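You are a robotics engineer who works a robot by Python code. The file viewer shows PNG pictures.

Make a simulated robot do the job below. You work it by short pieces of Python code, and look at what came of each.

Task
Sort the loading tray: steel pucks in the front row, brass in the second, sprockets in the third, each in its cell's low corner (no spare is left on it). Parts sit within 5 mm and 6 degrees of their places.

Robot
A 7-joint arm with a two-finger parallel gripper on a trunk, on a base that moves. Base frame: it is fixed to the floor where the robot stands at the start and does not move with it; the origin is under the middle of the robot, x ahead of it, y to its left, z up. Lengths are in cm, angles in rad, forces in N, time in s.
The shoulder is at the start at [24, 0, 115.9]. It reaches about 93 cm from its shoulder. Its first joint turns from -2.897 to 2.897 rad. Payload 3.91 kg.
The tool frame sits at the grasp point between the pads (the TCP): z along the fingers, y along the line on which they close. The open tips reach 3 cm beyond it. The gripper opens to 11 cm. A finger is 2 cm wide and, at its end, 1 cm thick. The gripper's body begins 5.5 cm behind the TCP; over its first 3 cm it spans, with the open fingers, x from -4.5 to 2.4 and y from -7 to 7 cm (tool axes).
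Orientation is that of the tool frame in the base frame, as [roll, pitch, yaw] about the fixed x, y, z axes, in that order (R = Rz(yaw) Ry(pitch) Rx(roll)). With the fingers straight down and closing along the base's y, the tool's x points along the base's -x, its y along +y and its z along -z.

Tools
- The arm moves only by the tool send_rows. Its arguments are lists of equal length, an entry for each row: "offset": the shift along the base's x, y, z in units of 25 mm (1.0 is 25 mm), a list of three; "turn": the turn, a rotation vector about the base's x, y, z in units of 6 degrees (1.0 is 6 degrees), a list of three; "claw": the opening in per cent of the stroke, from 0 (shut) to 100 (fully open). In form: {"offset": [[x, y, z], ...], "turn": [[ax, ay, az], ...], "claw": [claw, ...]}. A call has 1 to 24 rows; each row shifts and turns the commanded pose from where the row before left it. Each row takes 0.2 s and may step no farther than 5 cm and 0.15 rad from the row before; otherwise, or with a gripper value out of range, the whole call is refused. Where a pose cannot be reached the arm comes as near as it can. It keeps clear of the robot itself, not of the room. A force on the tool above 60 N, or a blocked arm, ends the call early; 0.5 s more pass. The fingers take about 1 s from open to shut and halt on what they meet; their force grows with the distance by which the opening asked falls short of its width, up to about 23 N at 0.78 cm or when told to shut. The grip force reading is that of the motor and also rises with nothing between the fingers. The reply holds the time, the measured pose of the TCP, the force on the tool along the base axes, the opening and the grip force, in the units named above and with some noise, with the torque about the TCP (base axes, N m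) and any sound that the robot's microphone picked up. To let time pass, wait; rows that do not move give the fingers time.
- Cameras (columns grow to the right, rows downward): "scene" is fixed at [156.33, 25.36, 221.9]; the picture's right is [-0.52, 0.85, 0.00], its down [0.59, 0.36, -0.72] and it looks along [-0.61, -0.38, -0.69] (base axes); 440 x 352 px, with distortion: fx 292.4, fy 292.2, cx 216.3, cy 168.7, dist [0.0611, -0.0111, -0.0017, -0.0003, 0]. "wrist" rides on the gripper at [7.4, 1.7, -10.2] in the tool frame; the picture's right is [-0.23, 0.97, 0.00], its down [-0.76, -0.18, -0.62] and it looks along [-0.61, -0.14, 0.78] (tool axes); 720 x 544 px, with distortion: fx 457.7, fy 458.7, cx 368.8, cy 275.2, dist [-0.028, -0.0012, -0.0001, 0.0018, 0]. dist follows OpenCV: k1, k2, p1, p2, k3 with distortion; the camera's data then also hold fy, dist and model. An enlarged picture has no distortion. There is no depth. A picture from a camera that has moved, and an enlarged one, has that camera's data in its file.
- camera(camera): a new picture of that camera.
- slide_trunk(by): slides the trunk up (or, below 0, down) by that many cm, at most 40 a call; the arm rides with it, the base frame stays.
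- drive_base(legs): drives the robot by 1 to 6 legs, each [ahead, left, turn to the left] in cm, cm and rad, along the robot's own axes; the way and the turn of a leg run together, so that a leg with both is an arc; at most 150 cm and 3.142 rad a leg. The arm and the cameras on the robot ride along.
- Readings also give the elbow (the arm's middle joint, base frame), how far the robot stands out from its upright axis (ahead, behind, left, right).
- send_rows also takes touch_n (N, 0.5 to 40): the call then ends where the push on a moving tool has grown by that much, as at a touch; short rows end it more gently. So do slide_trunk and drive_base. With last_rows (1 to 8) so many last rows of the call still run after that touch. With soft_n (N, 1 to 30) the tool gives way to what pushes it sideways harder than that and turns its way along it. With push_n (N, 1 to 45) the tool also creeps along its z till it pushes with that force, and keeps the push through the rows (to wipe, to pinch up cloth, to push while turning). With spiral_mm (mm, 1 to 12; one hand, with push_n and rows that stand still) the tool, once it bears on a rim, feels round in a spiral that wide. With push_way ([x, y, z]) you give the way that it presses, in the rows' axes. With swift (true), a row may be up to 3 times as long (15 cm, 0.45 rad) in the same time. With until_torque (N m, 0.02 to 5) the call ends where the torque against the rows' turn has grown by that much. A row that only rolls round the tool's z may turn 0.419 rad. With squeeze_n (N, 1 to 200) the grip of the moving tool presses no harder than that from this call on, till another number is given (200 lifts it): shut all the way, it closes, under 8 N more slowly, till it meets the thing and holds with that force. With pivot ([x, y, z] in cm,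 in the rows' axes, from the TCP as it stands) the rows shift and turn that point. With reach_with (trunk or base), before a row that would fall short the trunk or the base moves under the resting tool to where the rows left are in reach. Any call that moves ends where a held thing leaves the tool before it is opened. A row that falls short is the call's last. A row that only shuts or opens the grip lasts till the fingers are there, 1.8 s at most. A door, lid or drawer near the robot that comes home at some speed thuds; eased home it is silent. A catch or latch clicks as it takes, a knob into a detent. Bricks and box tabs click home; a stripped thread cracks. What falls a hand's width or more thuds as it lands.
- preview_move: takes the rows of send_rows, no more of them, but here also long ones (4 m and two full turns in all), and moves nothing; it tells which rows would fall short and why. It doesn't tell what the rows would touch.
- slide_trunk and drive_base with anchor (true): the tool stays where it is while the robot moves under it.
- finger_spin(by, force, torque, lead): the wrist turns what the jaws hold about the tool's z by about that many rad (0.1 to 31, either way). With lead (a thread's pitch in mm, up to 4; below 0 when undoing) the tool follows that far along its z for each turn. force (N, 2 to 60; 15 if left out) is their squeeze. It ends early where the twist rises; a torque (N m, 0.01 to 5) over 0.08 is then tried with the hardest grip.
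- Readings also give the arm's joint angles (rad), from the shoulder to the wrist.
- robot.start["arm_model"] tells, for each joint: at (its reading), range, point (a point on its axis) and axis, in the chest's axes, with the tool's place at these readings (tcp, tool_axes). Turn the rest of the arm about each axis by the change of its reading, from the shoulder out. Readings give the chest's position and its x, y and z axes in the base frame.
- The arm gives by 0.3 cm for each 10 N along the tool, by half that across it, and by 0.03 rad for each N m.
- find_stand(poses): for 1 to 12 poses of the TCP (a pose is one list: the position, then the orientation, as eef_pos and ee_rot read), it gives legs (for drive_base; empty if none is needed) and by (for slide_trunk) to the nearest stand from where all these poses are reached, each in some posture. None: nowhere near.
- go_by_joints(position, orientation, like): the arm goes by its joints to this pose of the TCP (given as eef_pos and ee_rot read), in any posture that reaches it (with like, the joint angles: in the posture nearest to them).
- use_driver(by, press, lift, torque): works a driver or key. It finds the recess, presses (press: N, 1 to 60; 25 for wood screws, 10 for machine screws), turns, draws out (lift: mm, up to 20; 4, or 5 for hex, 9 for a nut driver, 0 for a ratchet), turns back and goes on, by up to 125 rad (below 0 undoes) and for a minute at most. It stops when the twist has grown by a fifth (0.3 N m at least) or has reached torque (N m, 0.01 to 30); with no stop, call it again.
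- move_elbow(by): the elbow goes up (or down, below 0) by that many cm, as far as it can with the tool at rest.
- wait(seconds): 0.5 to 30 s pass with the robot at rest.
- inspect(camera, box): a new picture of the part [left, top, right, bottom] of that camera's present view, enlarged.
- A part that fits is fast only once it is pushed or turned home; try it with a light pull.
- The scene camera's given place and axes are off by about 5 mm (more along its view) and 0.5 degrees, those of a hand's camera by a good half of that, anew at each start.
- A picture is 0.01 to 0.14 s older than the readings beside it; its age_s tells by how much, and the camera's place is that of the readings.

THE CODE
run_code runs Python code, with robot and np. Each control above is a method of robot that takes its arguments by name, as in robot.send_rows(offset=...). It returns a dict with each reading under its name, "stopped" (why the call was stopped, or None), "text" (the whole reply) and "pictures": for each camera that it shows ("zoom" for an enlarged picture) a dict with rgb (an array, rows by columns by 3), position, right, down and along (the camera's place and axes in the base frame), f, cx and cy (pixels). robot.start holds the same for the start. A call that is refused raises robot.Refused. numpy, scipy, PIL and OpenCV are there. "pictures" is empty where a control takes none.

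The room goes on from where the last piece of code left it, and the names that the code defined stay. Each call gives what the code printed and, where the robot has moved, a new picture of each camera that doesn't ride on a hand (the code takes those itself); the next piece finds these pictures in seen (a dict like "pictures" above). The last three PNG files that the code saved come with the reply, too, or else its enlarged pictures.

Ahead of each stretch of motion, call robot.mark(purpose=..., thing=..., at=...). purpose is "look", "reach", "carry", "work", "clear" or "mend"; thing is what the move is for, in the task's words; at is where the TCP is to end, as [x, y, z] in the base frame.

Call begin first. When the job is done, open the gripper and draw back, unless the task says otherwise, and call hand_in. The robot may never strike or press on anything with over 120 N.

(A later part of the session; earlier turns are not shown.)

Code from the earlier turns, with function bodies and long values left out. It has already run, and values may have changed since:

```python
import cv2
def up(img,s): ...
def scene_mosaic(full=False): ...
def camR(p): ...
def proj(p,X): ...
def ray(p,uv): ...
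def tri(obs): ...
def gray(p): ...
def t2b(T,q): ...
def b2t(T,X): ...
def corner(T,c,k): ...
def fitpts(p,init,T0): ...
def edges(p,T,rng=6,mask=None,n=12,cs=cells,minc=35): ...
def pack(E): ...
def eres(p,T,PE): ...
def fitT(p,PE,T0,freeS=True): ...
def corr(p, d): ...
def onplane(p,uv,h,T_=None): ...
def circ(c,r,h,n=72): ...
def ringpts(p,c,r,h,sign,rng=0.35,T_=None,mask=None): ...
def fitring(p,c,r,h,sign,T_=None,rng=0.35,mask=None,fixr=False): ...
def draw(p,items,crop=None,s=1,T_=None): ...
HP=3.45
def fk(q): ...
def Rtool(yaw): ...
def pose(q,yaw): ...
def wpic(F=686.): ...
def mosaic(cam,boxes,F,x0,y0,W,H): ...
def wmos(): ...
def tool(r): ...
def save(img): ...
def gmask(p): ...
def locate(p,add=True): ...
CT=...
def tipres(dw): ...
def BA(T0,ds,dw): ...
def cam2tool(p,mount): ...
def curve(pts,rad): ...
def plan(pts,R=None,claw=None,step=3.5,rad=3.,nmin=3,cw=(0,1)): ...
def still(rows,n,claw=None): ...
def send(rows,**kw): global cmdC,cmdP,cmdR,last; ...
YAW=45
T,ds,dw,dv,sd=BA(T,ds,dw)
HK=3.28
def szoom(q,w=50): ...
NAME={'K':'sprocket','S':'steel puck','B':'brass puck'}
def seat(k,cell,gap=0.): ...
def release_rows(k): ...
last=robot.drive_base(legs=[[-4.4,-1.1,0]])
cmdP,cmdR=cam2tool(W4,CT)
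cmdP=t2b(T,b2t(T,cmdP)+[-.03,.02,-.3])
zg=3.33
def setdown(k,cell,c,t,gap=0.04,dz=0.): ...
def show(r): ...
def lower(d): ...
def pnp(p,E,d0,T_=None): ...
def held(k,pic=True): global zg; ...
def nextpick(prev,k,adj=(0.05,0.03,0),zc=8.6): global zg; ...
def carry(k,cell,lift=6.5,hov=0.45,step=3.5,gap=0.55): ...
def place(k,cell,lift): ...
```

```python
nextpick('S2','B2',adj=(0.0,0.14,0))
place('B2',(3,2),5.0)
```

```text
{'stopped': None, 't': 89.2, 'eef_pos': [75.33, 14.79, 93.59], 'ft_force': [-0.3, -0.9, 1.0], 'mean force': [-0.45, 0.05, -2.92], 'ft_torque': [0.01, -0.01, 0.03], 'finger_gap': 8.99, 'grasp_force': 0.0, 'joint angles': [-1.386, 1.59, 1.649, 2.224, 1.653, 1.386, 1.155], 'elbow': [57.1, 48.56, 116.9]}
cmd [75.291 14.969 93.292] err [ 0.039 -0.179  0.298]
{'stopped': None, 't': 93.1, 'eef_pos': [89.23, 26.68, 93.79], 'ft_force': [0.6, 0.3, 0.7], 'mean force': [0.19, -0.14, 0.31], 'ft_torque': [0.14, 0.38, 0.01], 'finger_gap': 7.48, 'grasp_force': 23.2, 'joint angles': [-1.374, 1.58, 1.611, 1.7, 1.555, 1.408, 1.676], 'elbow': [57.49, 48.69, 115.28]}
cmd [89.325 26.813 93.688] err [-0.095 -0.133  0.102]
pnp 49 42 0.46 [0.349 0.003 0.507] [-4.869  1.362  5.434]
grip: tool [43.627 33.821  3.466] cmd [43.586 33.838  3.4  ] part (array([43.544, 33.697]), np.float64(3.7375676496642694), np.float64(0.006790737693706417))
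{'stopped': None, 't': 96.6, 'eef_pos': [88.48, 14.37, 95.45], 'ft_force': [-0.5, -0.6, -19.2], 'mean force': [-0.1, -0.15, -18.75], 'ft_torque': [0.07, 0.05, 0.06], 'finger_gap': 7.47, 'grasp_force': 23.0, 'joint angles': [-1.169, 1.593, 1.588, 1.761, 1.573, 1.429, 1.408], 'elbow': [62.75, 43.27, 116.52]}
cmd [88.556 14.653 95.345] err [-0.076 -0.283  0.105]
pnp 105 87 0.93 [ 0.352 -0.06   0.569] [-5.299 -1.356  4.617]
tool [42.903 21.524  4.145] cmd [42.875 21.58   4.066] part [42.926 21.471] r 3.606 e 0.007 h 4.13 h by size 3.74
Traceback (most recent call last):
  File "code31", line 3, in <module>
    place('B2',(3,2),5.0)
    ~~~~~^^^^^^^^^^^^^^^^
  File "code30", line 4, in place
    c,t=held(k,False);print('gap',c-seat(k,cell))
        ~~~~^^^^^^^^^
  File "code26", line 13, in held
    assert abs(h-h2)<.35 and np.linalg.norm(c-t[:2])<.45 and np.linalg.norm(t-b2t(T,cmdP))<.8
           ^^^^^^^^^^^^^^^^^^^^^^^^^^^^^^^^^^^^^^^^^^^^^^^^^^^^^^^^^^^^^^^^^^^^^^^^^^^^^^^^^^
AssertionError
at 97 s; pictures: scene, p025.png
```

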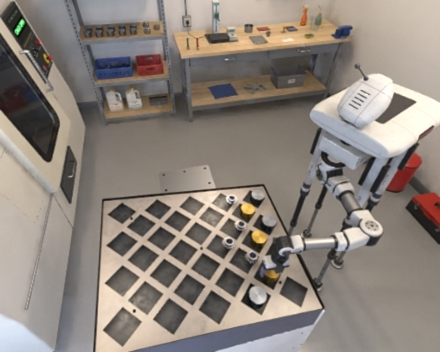

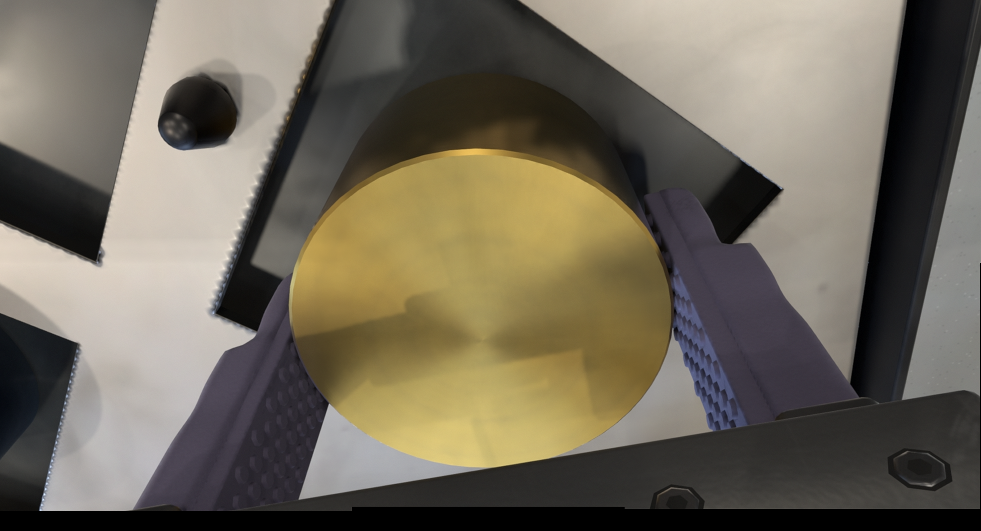

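```python
c,t=held('B2');print('gap',c-seat('B2',(3,2)))
setdown('B2',(3,2),c,t,gap=.03,dz=-.28)
c,t=held('B2');print('GAP',c-seat('B2',(3,2)),t[2]-zg)
```

```text
pnp 107 85 0.9 [ 0.346 -0.059  0.571] [-5.165 -1.072  4.769]
tool [42.905 21.523  4.144] cmd [42.875 21.58   4.066] part [42.925 21.472] r 3.747 e 0.009 h 3.74 h by size 3.74
gap [ 0.55  -0.528]
{'stopped': None, 't': 97.9, 'eef_pos': [88.05, 14.81, 95.11], 'ft_force': [1.8, 0.2, -11.3], 'mean force': [1.16, -0.05, -11.79], 'ft_torque': [-0.15, -0.12, 0.06], 'finger_gap': 7.47, 'grasp_force': 22.8, 'joint angles': [-1.187, 1.59, 1.595, 1.78, 1.581, 1.422, 1.405], 'elbow': [62.32, 43.53, 116.49]}
cmd [88.087 15.096 94.691] err [-0.037 -0.286  0.419]
pnp 101 88 0.67 [0.407 0.147 0.473] [-5.418 -1.709  3.526]
tool [42.434 21.967  3.892] cmd [42.355 22.078  3.494] part [42.458 21.911] r 3.718 e 0.011 h 3.49 h by size 3.41
GAP [ 0.083 -0.089] -0.042629548062047995
at 98 s; pictures: scene, p026.png, p027.png
```

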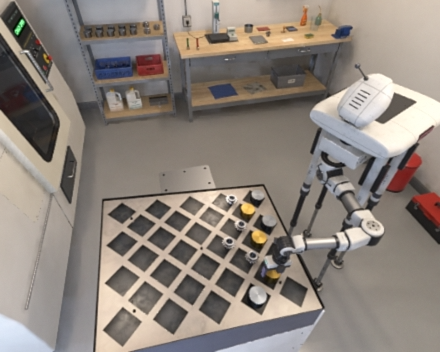

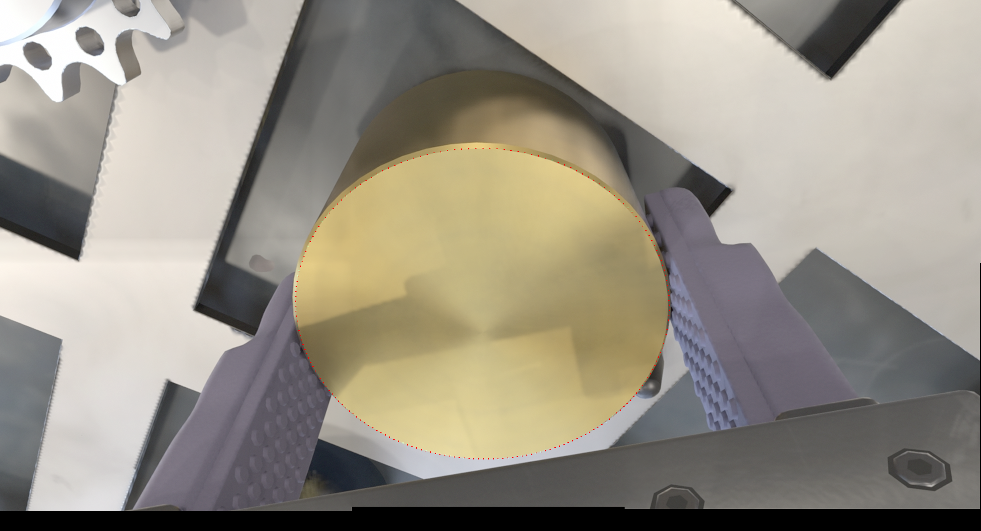

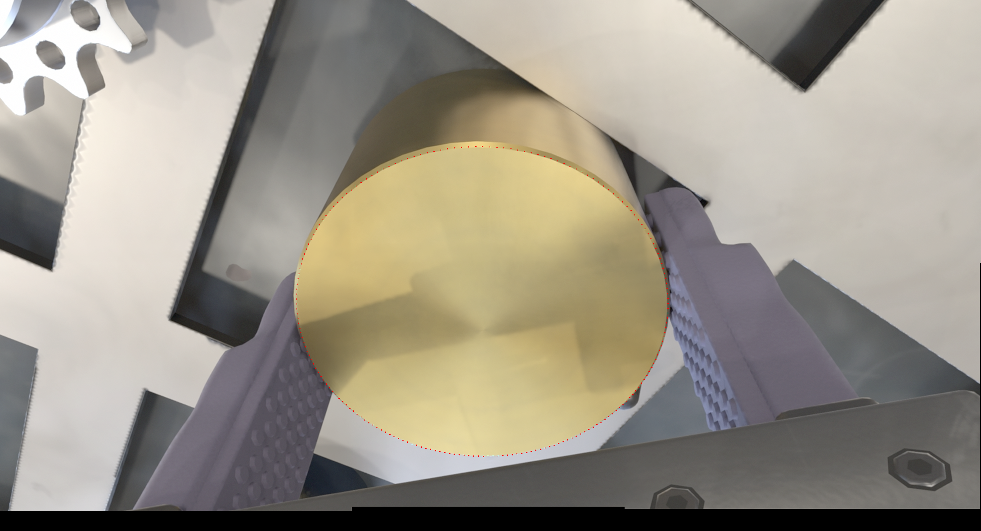

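```python
nextpick('B2','S4',adj=(-0.02,0.12,0))
place('S4',(3,3),6.2)
```

```text
{'stopped': None, 't': 100.7, 'eef_pos': [88.06, 14.81, 95.09], 'ft_force': [0.1, -0.3, 0.3], 'mean force': [0.81, -0.05, -2.78], 'ft_torque': [0.0, 0.02, 0.03], 'finger_gap': 8.98, 'grasp_force': 0.0, 'joint angles': [-1.185, 1.59, 1.597, 1.775, 1.578, 1.422, 1.41], 'elbow': [61.98, 43.52, 116.6]}
cmd [88.087 15.096 94.691] err [-0.027 -0.286  0.399]
{'stopped': None, 't': 104.4, 'eef_pos': [101.96, 13.99, 95.98], 'ft_force': [-1.0, -0.1, -0.8], 'mean force': [-0.87, 0.45, -0.04], 'ft_torque': [-0.05, -0.24, 0.01], 'finger_gap': 7.46, 'grasp_force': 23.4, 'joint angles': [-0.846, 1.588, 1.585, 1.101, 1.527, 1.449, 1.747], 'elbow': [68.81, 33.38, 116.34]}
cmd [102.156  14.03   95.917] err [-0.196 -0.04   0.063]
pnp 70 61 0.67 [0.31  0.127 0.482] [-3.984  1.672  7.218]
grip: tool [56.505 20.939  3.46 ] cmd [56.469 20.914  3.4  ] part (array([56.419, 20.808]), np.float64(3.763085339651582), np.float64(0.0014972162190454164))
{'stopped': None, 't': 108.6, 'eef_pos': [88.54, 27.28, 94.33], 'ft_force': [-0.1, 0.2, -16.6], 'mean force': [0.16, 0.16, -17.13], 'ft_torque': [0.07, -0.02, -0.03], 'finger_gap': 7.46, 'grasp_force': 22.6, 'joint angles': [-1.4, 1.555, 1.581, 1.724, 1.574, 1.447, 1.677], 'elbow': [56.4, 48.74, 115.15]}
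cmd [88.56  27.479 94.229] err [-0.02  -0.199  0.101]
pnp 59 56 0.59 [0.39  0.39  0.248] [-5.72   0.984  4.885]
tool [42.905 34.547  4.543] cmd [42.875 34.455  4.06 ] part [42.795 34.404] r 3.673 e 0.006 h 4.53 h by size 4.33
gap [ 0.42  -0.471]
{'stopped': None, 't': 109.9, 'eef_pos': [88.14, 27.61, 94.0], 'ft_force': [0.0, 1.5, -0.5], 'mean force': [-1.25, 2.61, -1.41], 'ft_torque': [0.43, 0.33, -0.07], 'finger_gap': 7.47, 'grasp_force': 22.9, 'joint angles': [-1.415, 1.545, 1.59, 1.737, 1.587, 1.433, 1.679], 'elbow': [56.09, 49.1, 114.71]}
cmd [88.272 27.816 93.004] err [-0.132 -0.206  0.996]
pnp 52 50 0.51 [0.506 0.257 0.215] [-5.026  2.668  3.302]
tool [42.42  35.003  4.074] cmd [42.485 34.896  2.898] part [42.314 34.856] r 3.739 e 0.002 h 3.86 h by size 3.84
Traceback (most recent call last):
  File "code33", line 3, in <module>
    place('S4',(3,3),6.2)
    ~~~~~^^^^^^^^^^^^^^^^
  File "code30", line 6, in place
    c,t=held(k);gp=c-seat(k,cell);print('GAP',gp,'height',t[2]-zg)
        ~~~~^^^
  File "code26", line 13, in held
    assert abs(h-h2)<.35 and np.linalg.norm(c-t[:2])<.45 and np.linalg.norm(t-b2t(T,cmdP))<.8
           ^^^^^^^^^^^^^^^^^^^^^^^^^^^^^^^^^^^^^^^^^^^^^^^^^^^^^^^^^^^^^^^^^^^^^^^^^^^^^^^^^^
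AssertionError
at 110 s; pictures: scene, p028.png, p029.png
```

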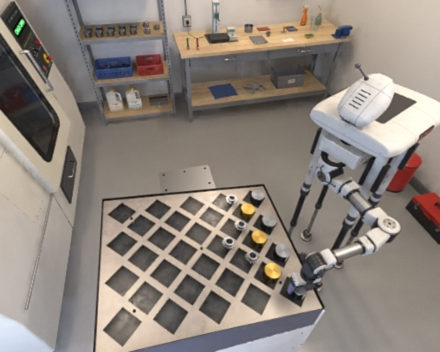

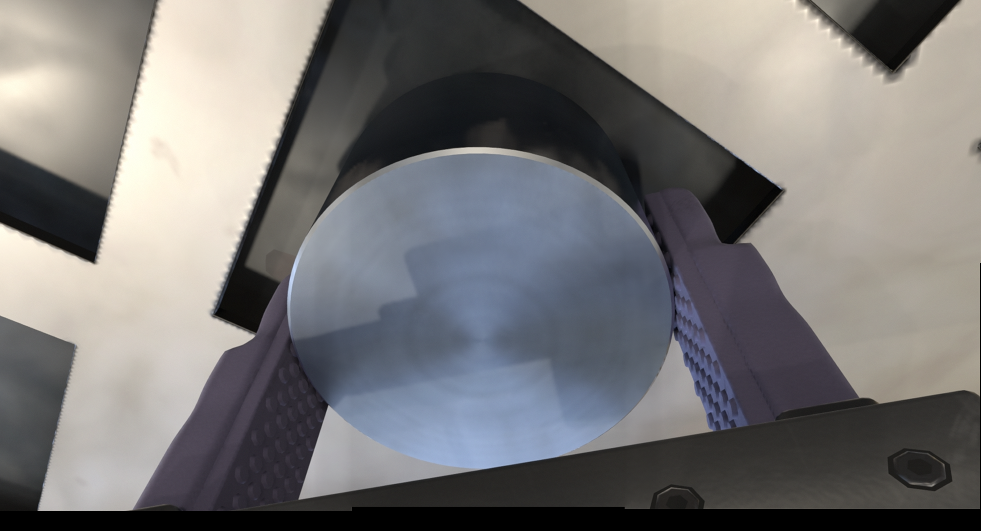

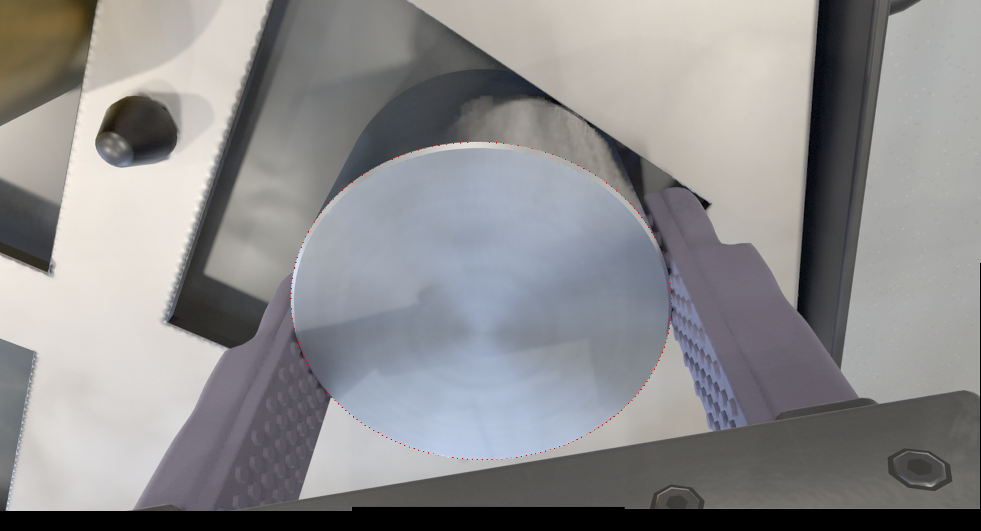

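```python
W=wmos()
m=np.zeros(W['rgb'].shape[:2],np.uint8)
cv2.fillPoly(m,[(np.array([[0,531],[0,505],[120,500],[215,345],[285,265],[340,150],[450,60],[540,70],[620,150],[640,180],[690,180],[765,240],[870,390],[981,380],[981,531]])/.45).astype(np.int32)],1);m=m>0
d0=np.array([.33,.08,.52,-.005,0,.0055])
E=pack(edges(corr(W,d0),T,20,m,n=30));d=pnp(W,E,d0)
E=pack(edges(corr(W,d),T,6,m,n=30));d=pnp(W,E,d);print(d,len(E[0]),np.median(abs(eres(corr(W,d),T,E))))
Wc=corr(W,d);t=b2t(T,cam2tool(Wc,corr(CT,dw))[0]);c=fitring(Wc,t[:2],3.747,HP,0,mask=gmask(W));print(t,c,c[0]-seat('S4',(3,3)))
img=draw(Wc,[(circ(c[0],3.75,0,200),(0,255,0))])
for u in E[3]: cv2.circle(img,tuple(int(v) for v in u),4,(255,0,0),-1)
save(up(img,.6));save(up(szoom(np.r_[t[:2],2],60)['rgb'],2))
```

```text
[ 0.503  0.266  0.211 -0.005  0.003  0.004] 76 0.5891412754241152
[42.422 35.004  4.08 ] (array([42.56 , 34.992]), np.float64(3.893013727558592), np.float64(0.000710797666178653)) [0.185 0.117]
at 110 s; pictures: p030.png, p031.png
```

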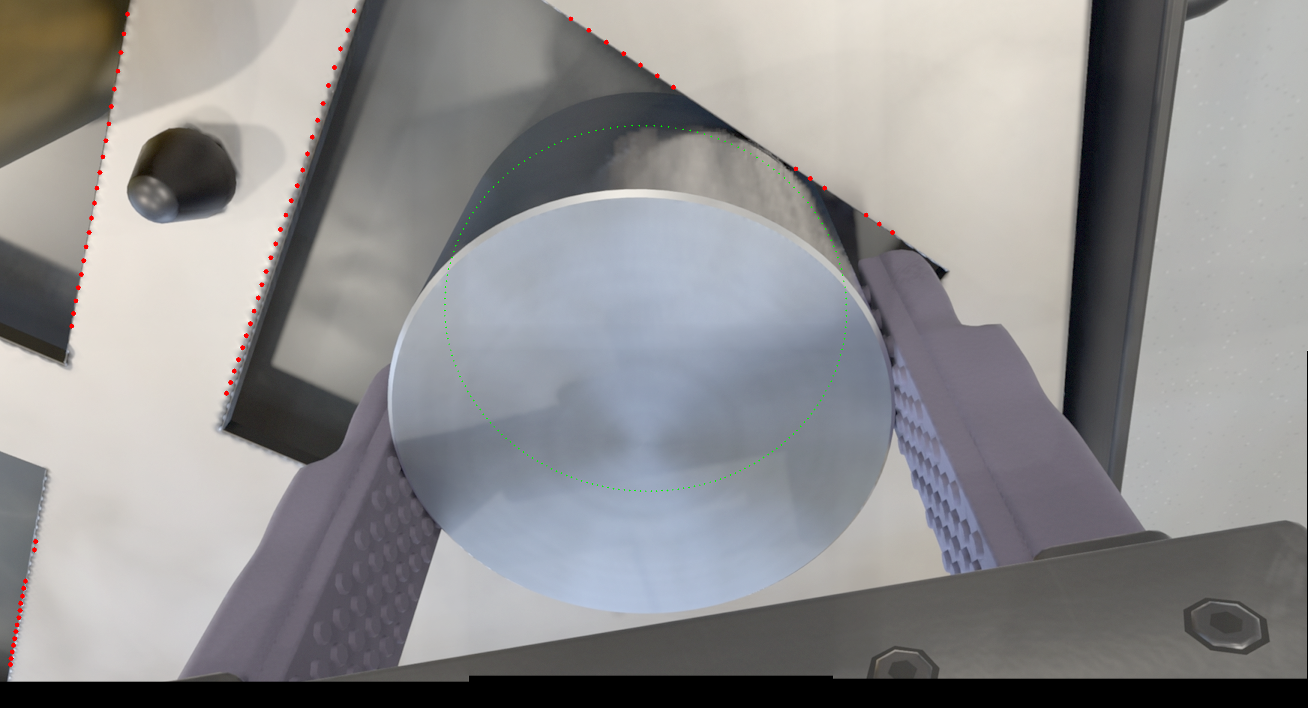

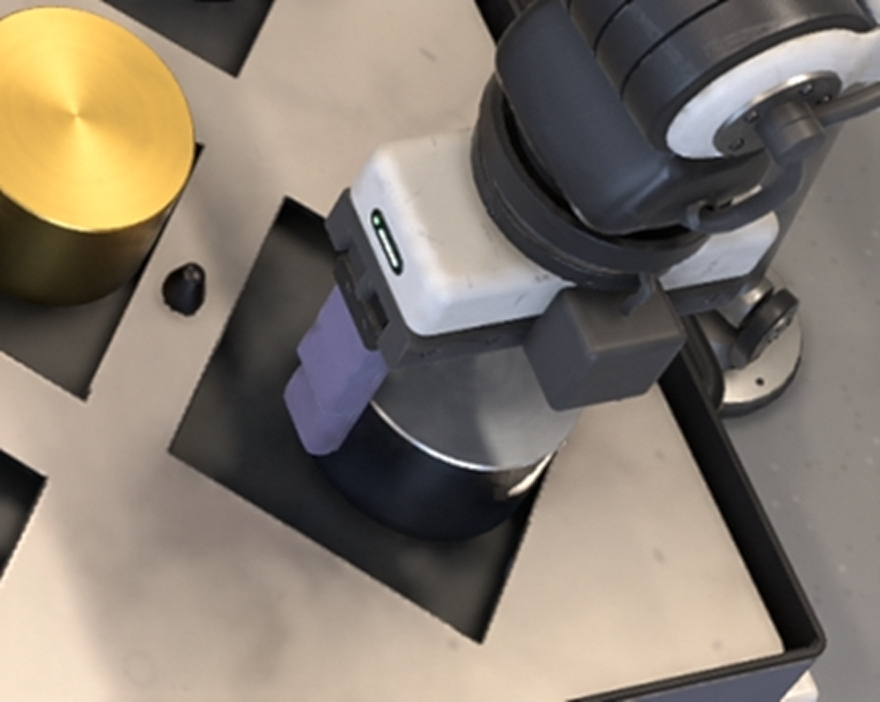

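```python
_rr=release_rows
def release_rows(k):
    return dict(offset=[(-cmdR[:,2]*.35/2.5).tolist(),[0,0,0]],turn=[[0,0,0]]*2,claw=[82.,82.])
nextpick('S4','K4',adj=(0.05,0.0,-.08))
release_rows=_rr
S1m=scene_mosaic();S1c=corr(S1m,ds)
c=fitring(S1c,seat('S4',(3,3)),3.74,HP,0);print(c,c[0]-seat('S4',(3,3)));save(S1m['rgb'])
```

```text
{'stopped': None, 't': 111.6, 'eef_pos': [88.18, 27.55, 93.55], 'ft_force': [-0.6, -0.3, 0.0], 'ft_torque': [0.0, 0.06, 0.01], 'finger_gap': 9.03, 'grasp_force': 0.0, 'joint angles': [-1.415, 1.543, 1.595, 1.735, 1.59, 1.429, 1.681], 'elbow': [56.05, 48.79, 114.79]}
cmd [88.242 27.847 93.351] err [-0.062 -0.297  0.199]
{'stopped': None, 't': 116.7, 'eef_pos': [86.33, -9.05, 98.27], 'ft_force': [-0.1, -0.8, 0.2], 'mean force': [-0.29, 0.37, 0.32], 'ft_torque': [-0.01, -0.02, 0.02], 'finger_gap': 4.5, 'grasp_force': 23.6, 'joint angles': [-0.642, 1.66, 1.587, 1.574, 1.543, 1.449, 1.065], 'elbow': [70.68, 26.13, 119.12]}
cmd [86.274 -8.769 98.258] err [ 0.056 -0.281  0.012]
pnp 112 103 0.97 [0.247 0.236 0.545] [-0.939  1.817  5.07 ]
grip: tool [40.704 -2.052  5.251] cmd [40.685 -2.006  5.14 ] part (array([40.692, -2.111]), np.float64(1.6265535220767184), np.float64(0.012625107482796105))
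(array([42.452, 34.716]), np.float64(3.716232886574788), np.float64(0.03255228652987707)) [ 0.077 -0.159]
at 117 s; pictures: scene, p032.png, p033.png
```

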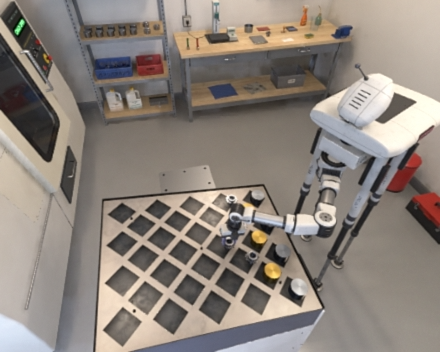

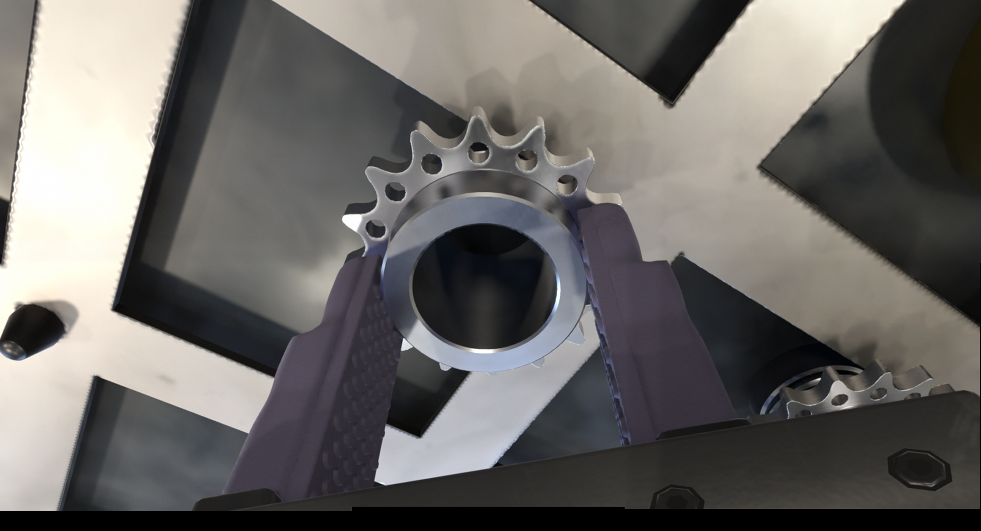

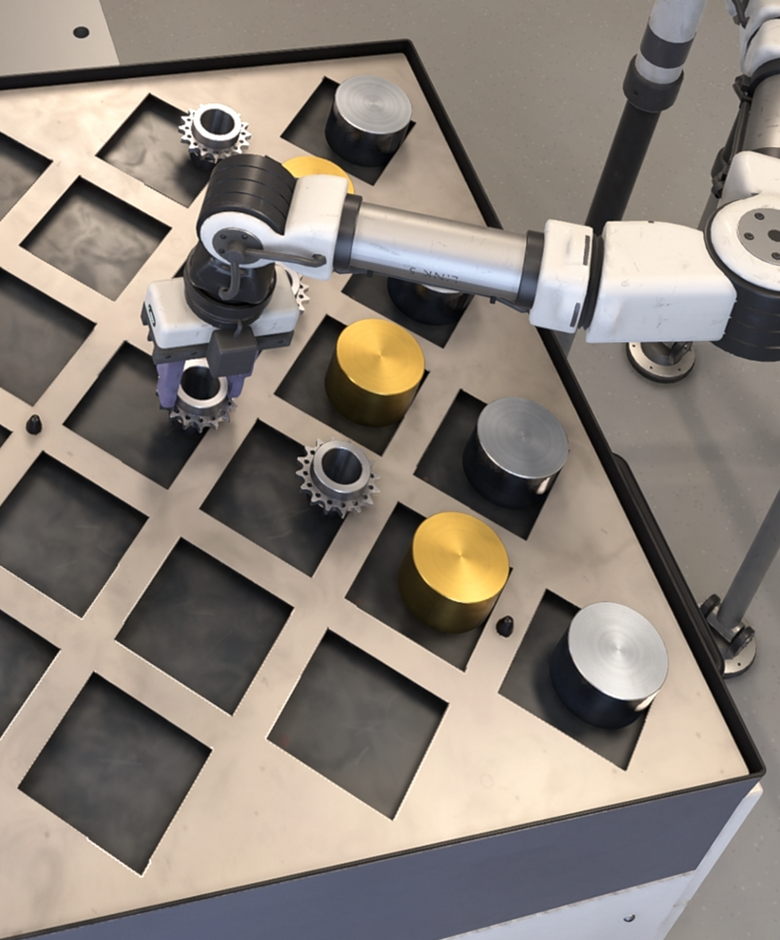

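```python
k,cell='K4',(4,2)
a=b2t(T,cmdP);b=seat(k,cell,.5)+[0,.06]
rows=still(plan([t2b(T,q) for q in(np.r_[a[:2]+[1,-1],zg+6.6],np.r_[b,zg+6.6],np.r_[b,zg+.35])],Rtool(YAW),step=3.5,rad=3.),2)
assert robot.preview_move(**rows)['text']=='every row is in reach'
robot.mark(purpose='carry',thing='sprocket',at=t2b(T,np.r_[seat(k,cell),zg]).tolist())
send(rows)
c,t=held(k);print('gap',c-seat(k,cell))
assert abs(t[2]-b2t(T,cmdP)[2]-.1)<.15
setdown(k,cell,c,t,gap=.04,dz=-.06)
c,t=held(k);print('GAP',c-seat(k,cell),t[2]-zg)
```

```text
{'stopped': None, 't': 120.8, 'eef_pos': [99.54, 16.28, 97.89], 'ft_force': [0.0, 0.2, -2.9], 'mean force': [-0.14, 0.26, -2.17], 'ft_torque': [0.01, 0.05, 0.01], 'finger_gap': 4.5, 'grasp_force': 23.0, 'joint angles': [-0.965, 1.614, 1.567, 1.264, 1.517, 1.468, 1.7], 'elbow': [66.81, 37.22, 117.58]}
cmd [99.487 16.608 97.678] err [ 0.053 -0.328  0.212]
pnp 80 64 1.14 [0.235 0.117 0.505] [-4.023  1.257  8.967]
tool [54.044 23.303  5.738] cmd [53.98  23.33   5.601] part [54.038 23.247] r 1.627 e 0.014 h 3.77 h by size 3.8
gap [ 0.558 -0.523]
{'stopped': None, 't': 122.1, 'eef_pos': [99.12, 16.9, 97.3], 'ft_force': [-0.5, 0.6, -1.5], 'mean force': [-0.23, -0.22, -1.26], 'ft_torque': [0.01, 0.0, -0.03], 'finger_gap': 4.5, 'grasp_force': 22.8, 'joint angles': [-0.984, 1.607, 1.573, 1.29, 1.522, 1.459, 1.693], 'elbow': [66.92, 37.75, 117.4]}
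cmd [99.018 17.039 97.049] err [ 0.102 -0.139  0.251]
pnp 63 47 1.55 [0.267 0.045 0.441] [-3.921 -0.513  8.588]
tool [53.538 23.774  5.243] cmd [53.462 23.813  5.055] part [53.537 23.718] r 1.628 e 0.013 h 3.27 h by size 3.31
GAP [ 0.057 -0.052] -0.008397793804634013
at 122 s; pictures: scene, p034.png, p035.png
```

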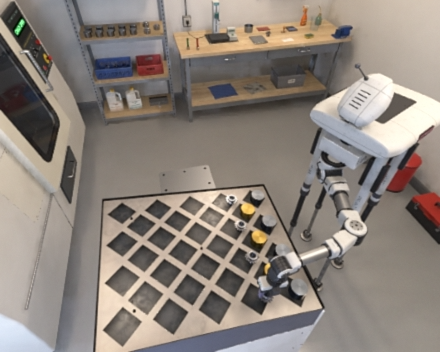

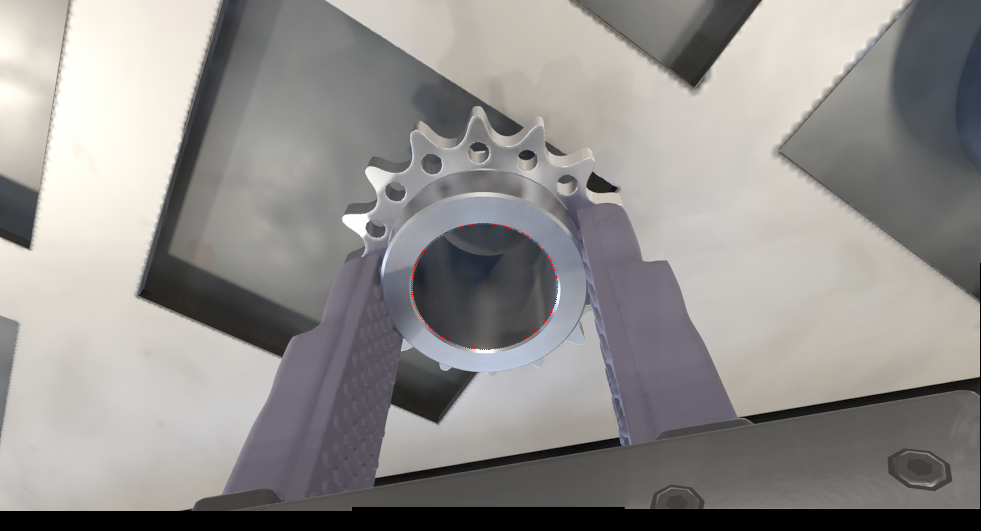

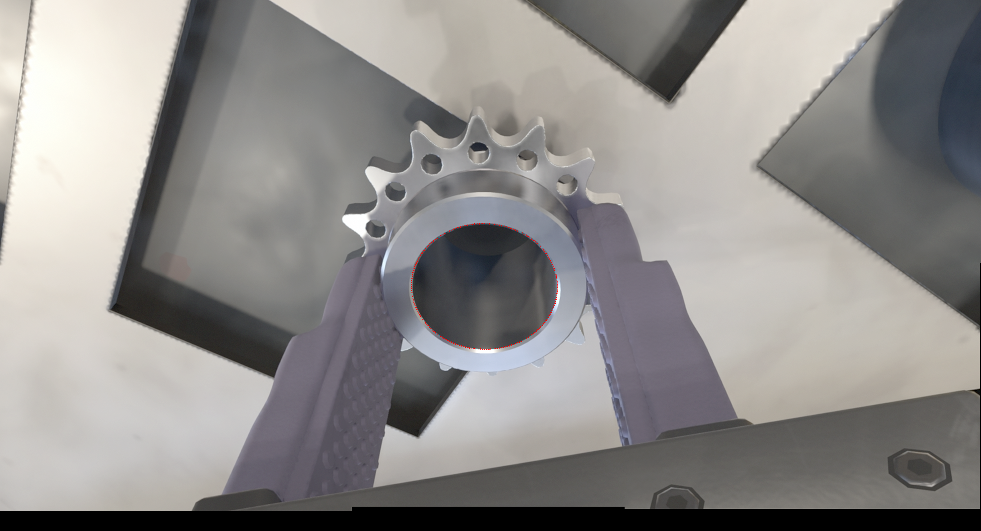

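```python
a=b2t(T,cmdP);g=np.array([79,23,118.])
robot.mark(purpose='clear',thing='sprocket',at=g.tolist())
send(release_rows('K4'))
rows=plan([t2b(T,np.r_[a[:2],14]),g],claw=100,step=4.2,rad=5.,cw=(.1,.6))
assert robot.preview_move(**rows)['text']=='every row is in reach'
send(rows)
SF=scene_mosaic(True);SFc=corr(SF,ds)
final={'S1':(0,0),'S3':(1,1),'S2':(2,2),'S4':(3,3),'B1':(1,0),'B3':(2,1),'B2':(3,2),'K3':(1,-1),'K1':(2,0),'K2':(3,1),'K4':(4,2)}
it=[]
for k,cell in final.items():
    r_,h,sg=(1.62,HK,1) if k[0]=='K' else (3.74,HP,0)
    c,rr,e=fitring(SFc,seat(k,cell),r_,h,sg);d=c-seat(k,cell);print(k,'row',cell[0]-cell[1]+1,d,'off %.1f mm'%(10*np.linalg.norm(d)),round(rr,2),round(e,3))
    it.append((circ(seat(k,cell),r_,h,36),(255,0,0)))
print('plate shift px',np.median(abs(eres(SFc,T,pack(edges(SFc,T))))))
save(SF['rgb']);save(draw(SFc,it,(730,60,1420,860),1.8))
```

```text
{'stopped': None, 't': 123.1, 'eef_pos': [99.12, 16.89, 97.3], 'ft_force': [0.2, 0.4, -0.2], 'mean force': [-0.14, 0.22, -0.39], 'ft_torque': [-0.01, 0.0, 0.02], 'finger_gap': 6.42, 'grasp_force': 0.1, 'joint angles': [-0.984, 1.607, 1.573, 1.29, 1.522, 1.459, 1.693], 'elbow': [66.92, 37.75, 117.4]}
cmd [99.018 17.039 97.049] err [ 0.102 -0.149  0.251]
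{'stopped': None, 't': 125.9, 'eef_pos': [78.89, 22.78, 118.12], 'ft_force': [0.0, 0.2, 0.0], 'ft_torque': [0.01, -0.01, 0.0], 'finger_gap': 11.01, 'grasp_force': 0.0, 'joint angles': [-1.477, 1.84, 1.147, 1.894, 1.178, 1.742, 1.463], 'elbow': [53.1, 48.79, 126.83]}
cmd [ 79.  23. 118.] err [-0.11 -0.22  0.12]
S1 row 1 [ 0.02  -0.028] off 0.3 mm 3.76 0.031
S3 row 1 [ 0.216 -0.046] off 2.2 mm 3.76 0.032
S2 row 1 [ 0.137 -0.049] off 1.5 mm 3.72 0.027
S4 row 1 [ 0.101 -0.176] off 2.0 mm 3.73 0.032
B1 row 2 [-0.02  -0.049] off 0.5 mm 3.73 0.033
B3 row 2 [ 0.029 -0.11 ] off 1.1 mm 3.73 0.025
B2 row 2 [ 0.043 -0.141] off 1.5 mm 3.73 0.028
K3 row 3 [0.043 0.027] off 0.5 mm 1.61 0.019
K1 row 3 [ 0.079 -0.061] off 1.0 mm 1.63 0.019
K2 row 3 [ 0.088 -0.034] off 0.9 mm 1.61 0.026
K4 row 3 [ 0.1   -0.083] off 1.3 mm 1.62 0.028
plate shift px 0.2892857821201682
at 126 s; pictures: scene, p036.png, p037.png
```

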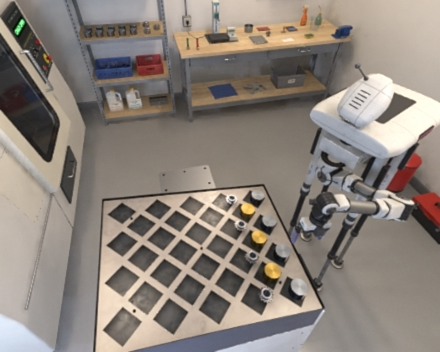

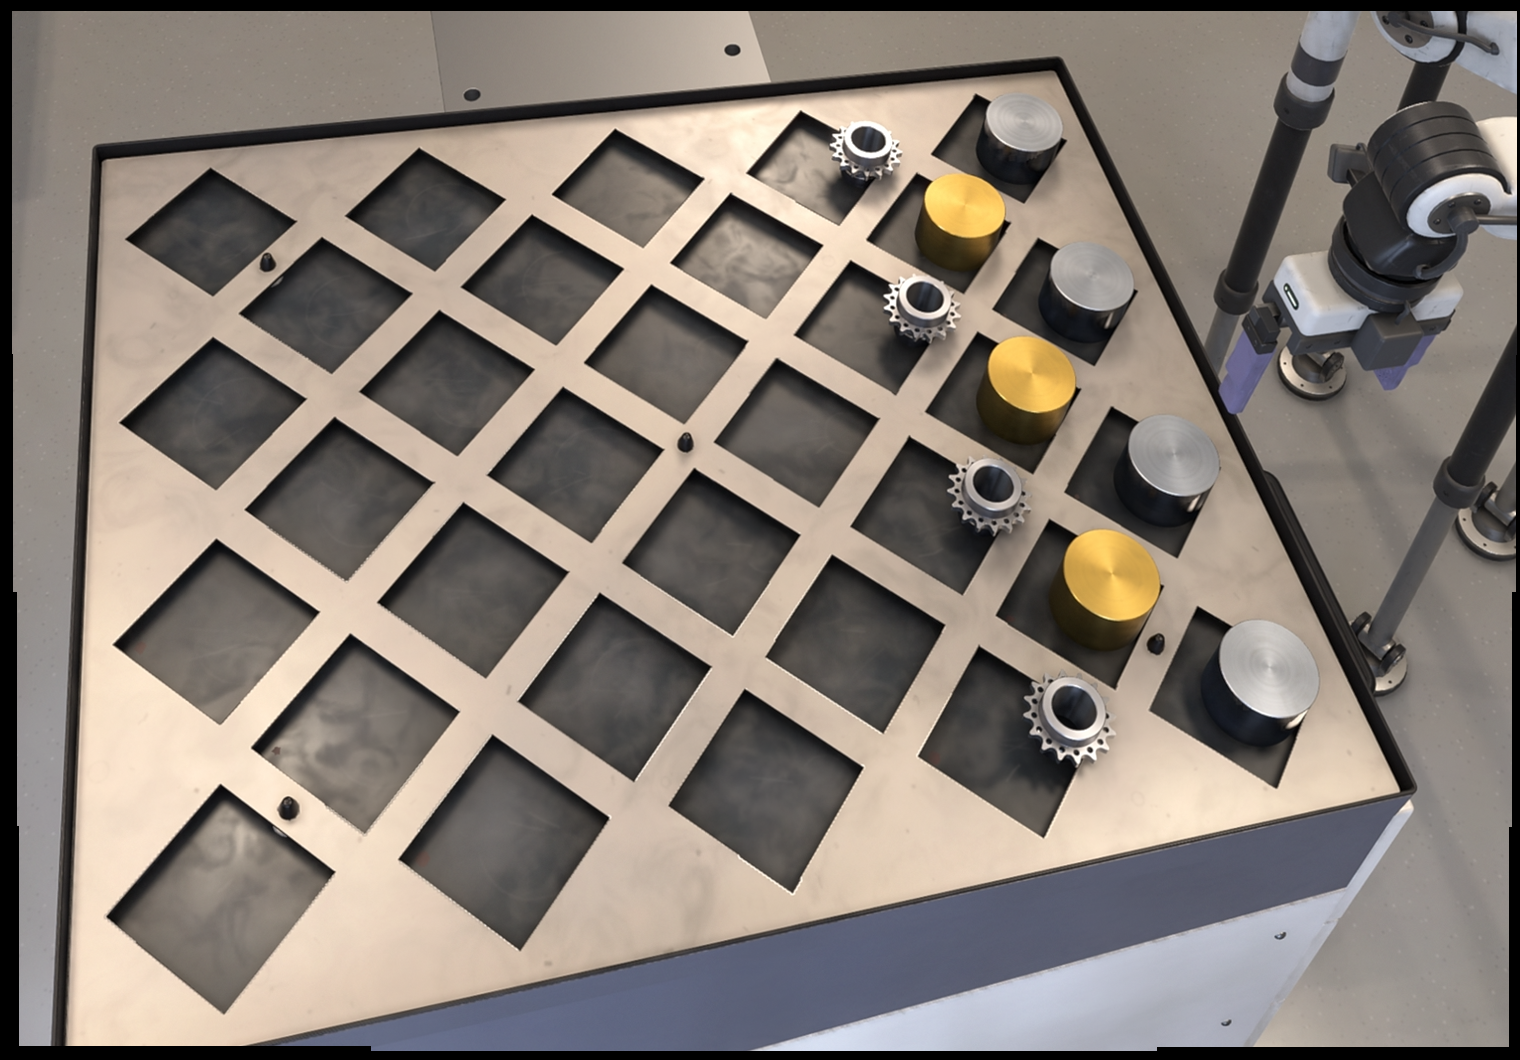

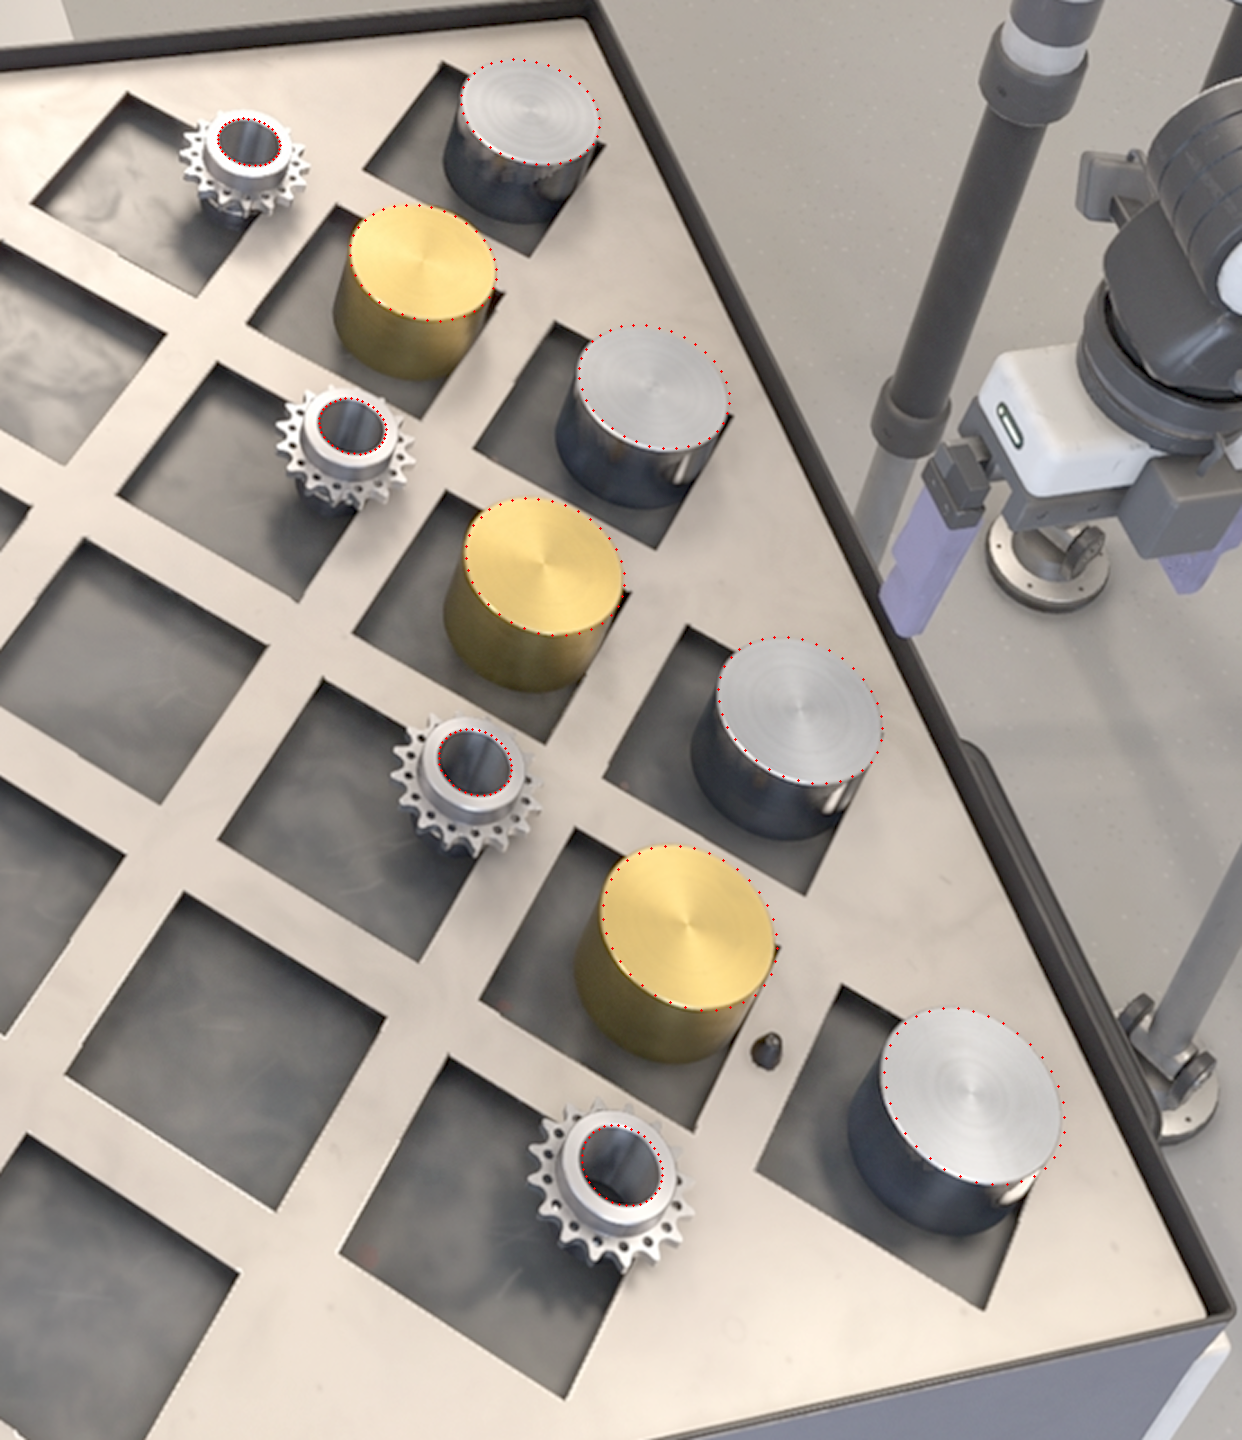

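Request:
hand_in()

```text
Handed in.
```

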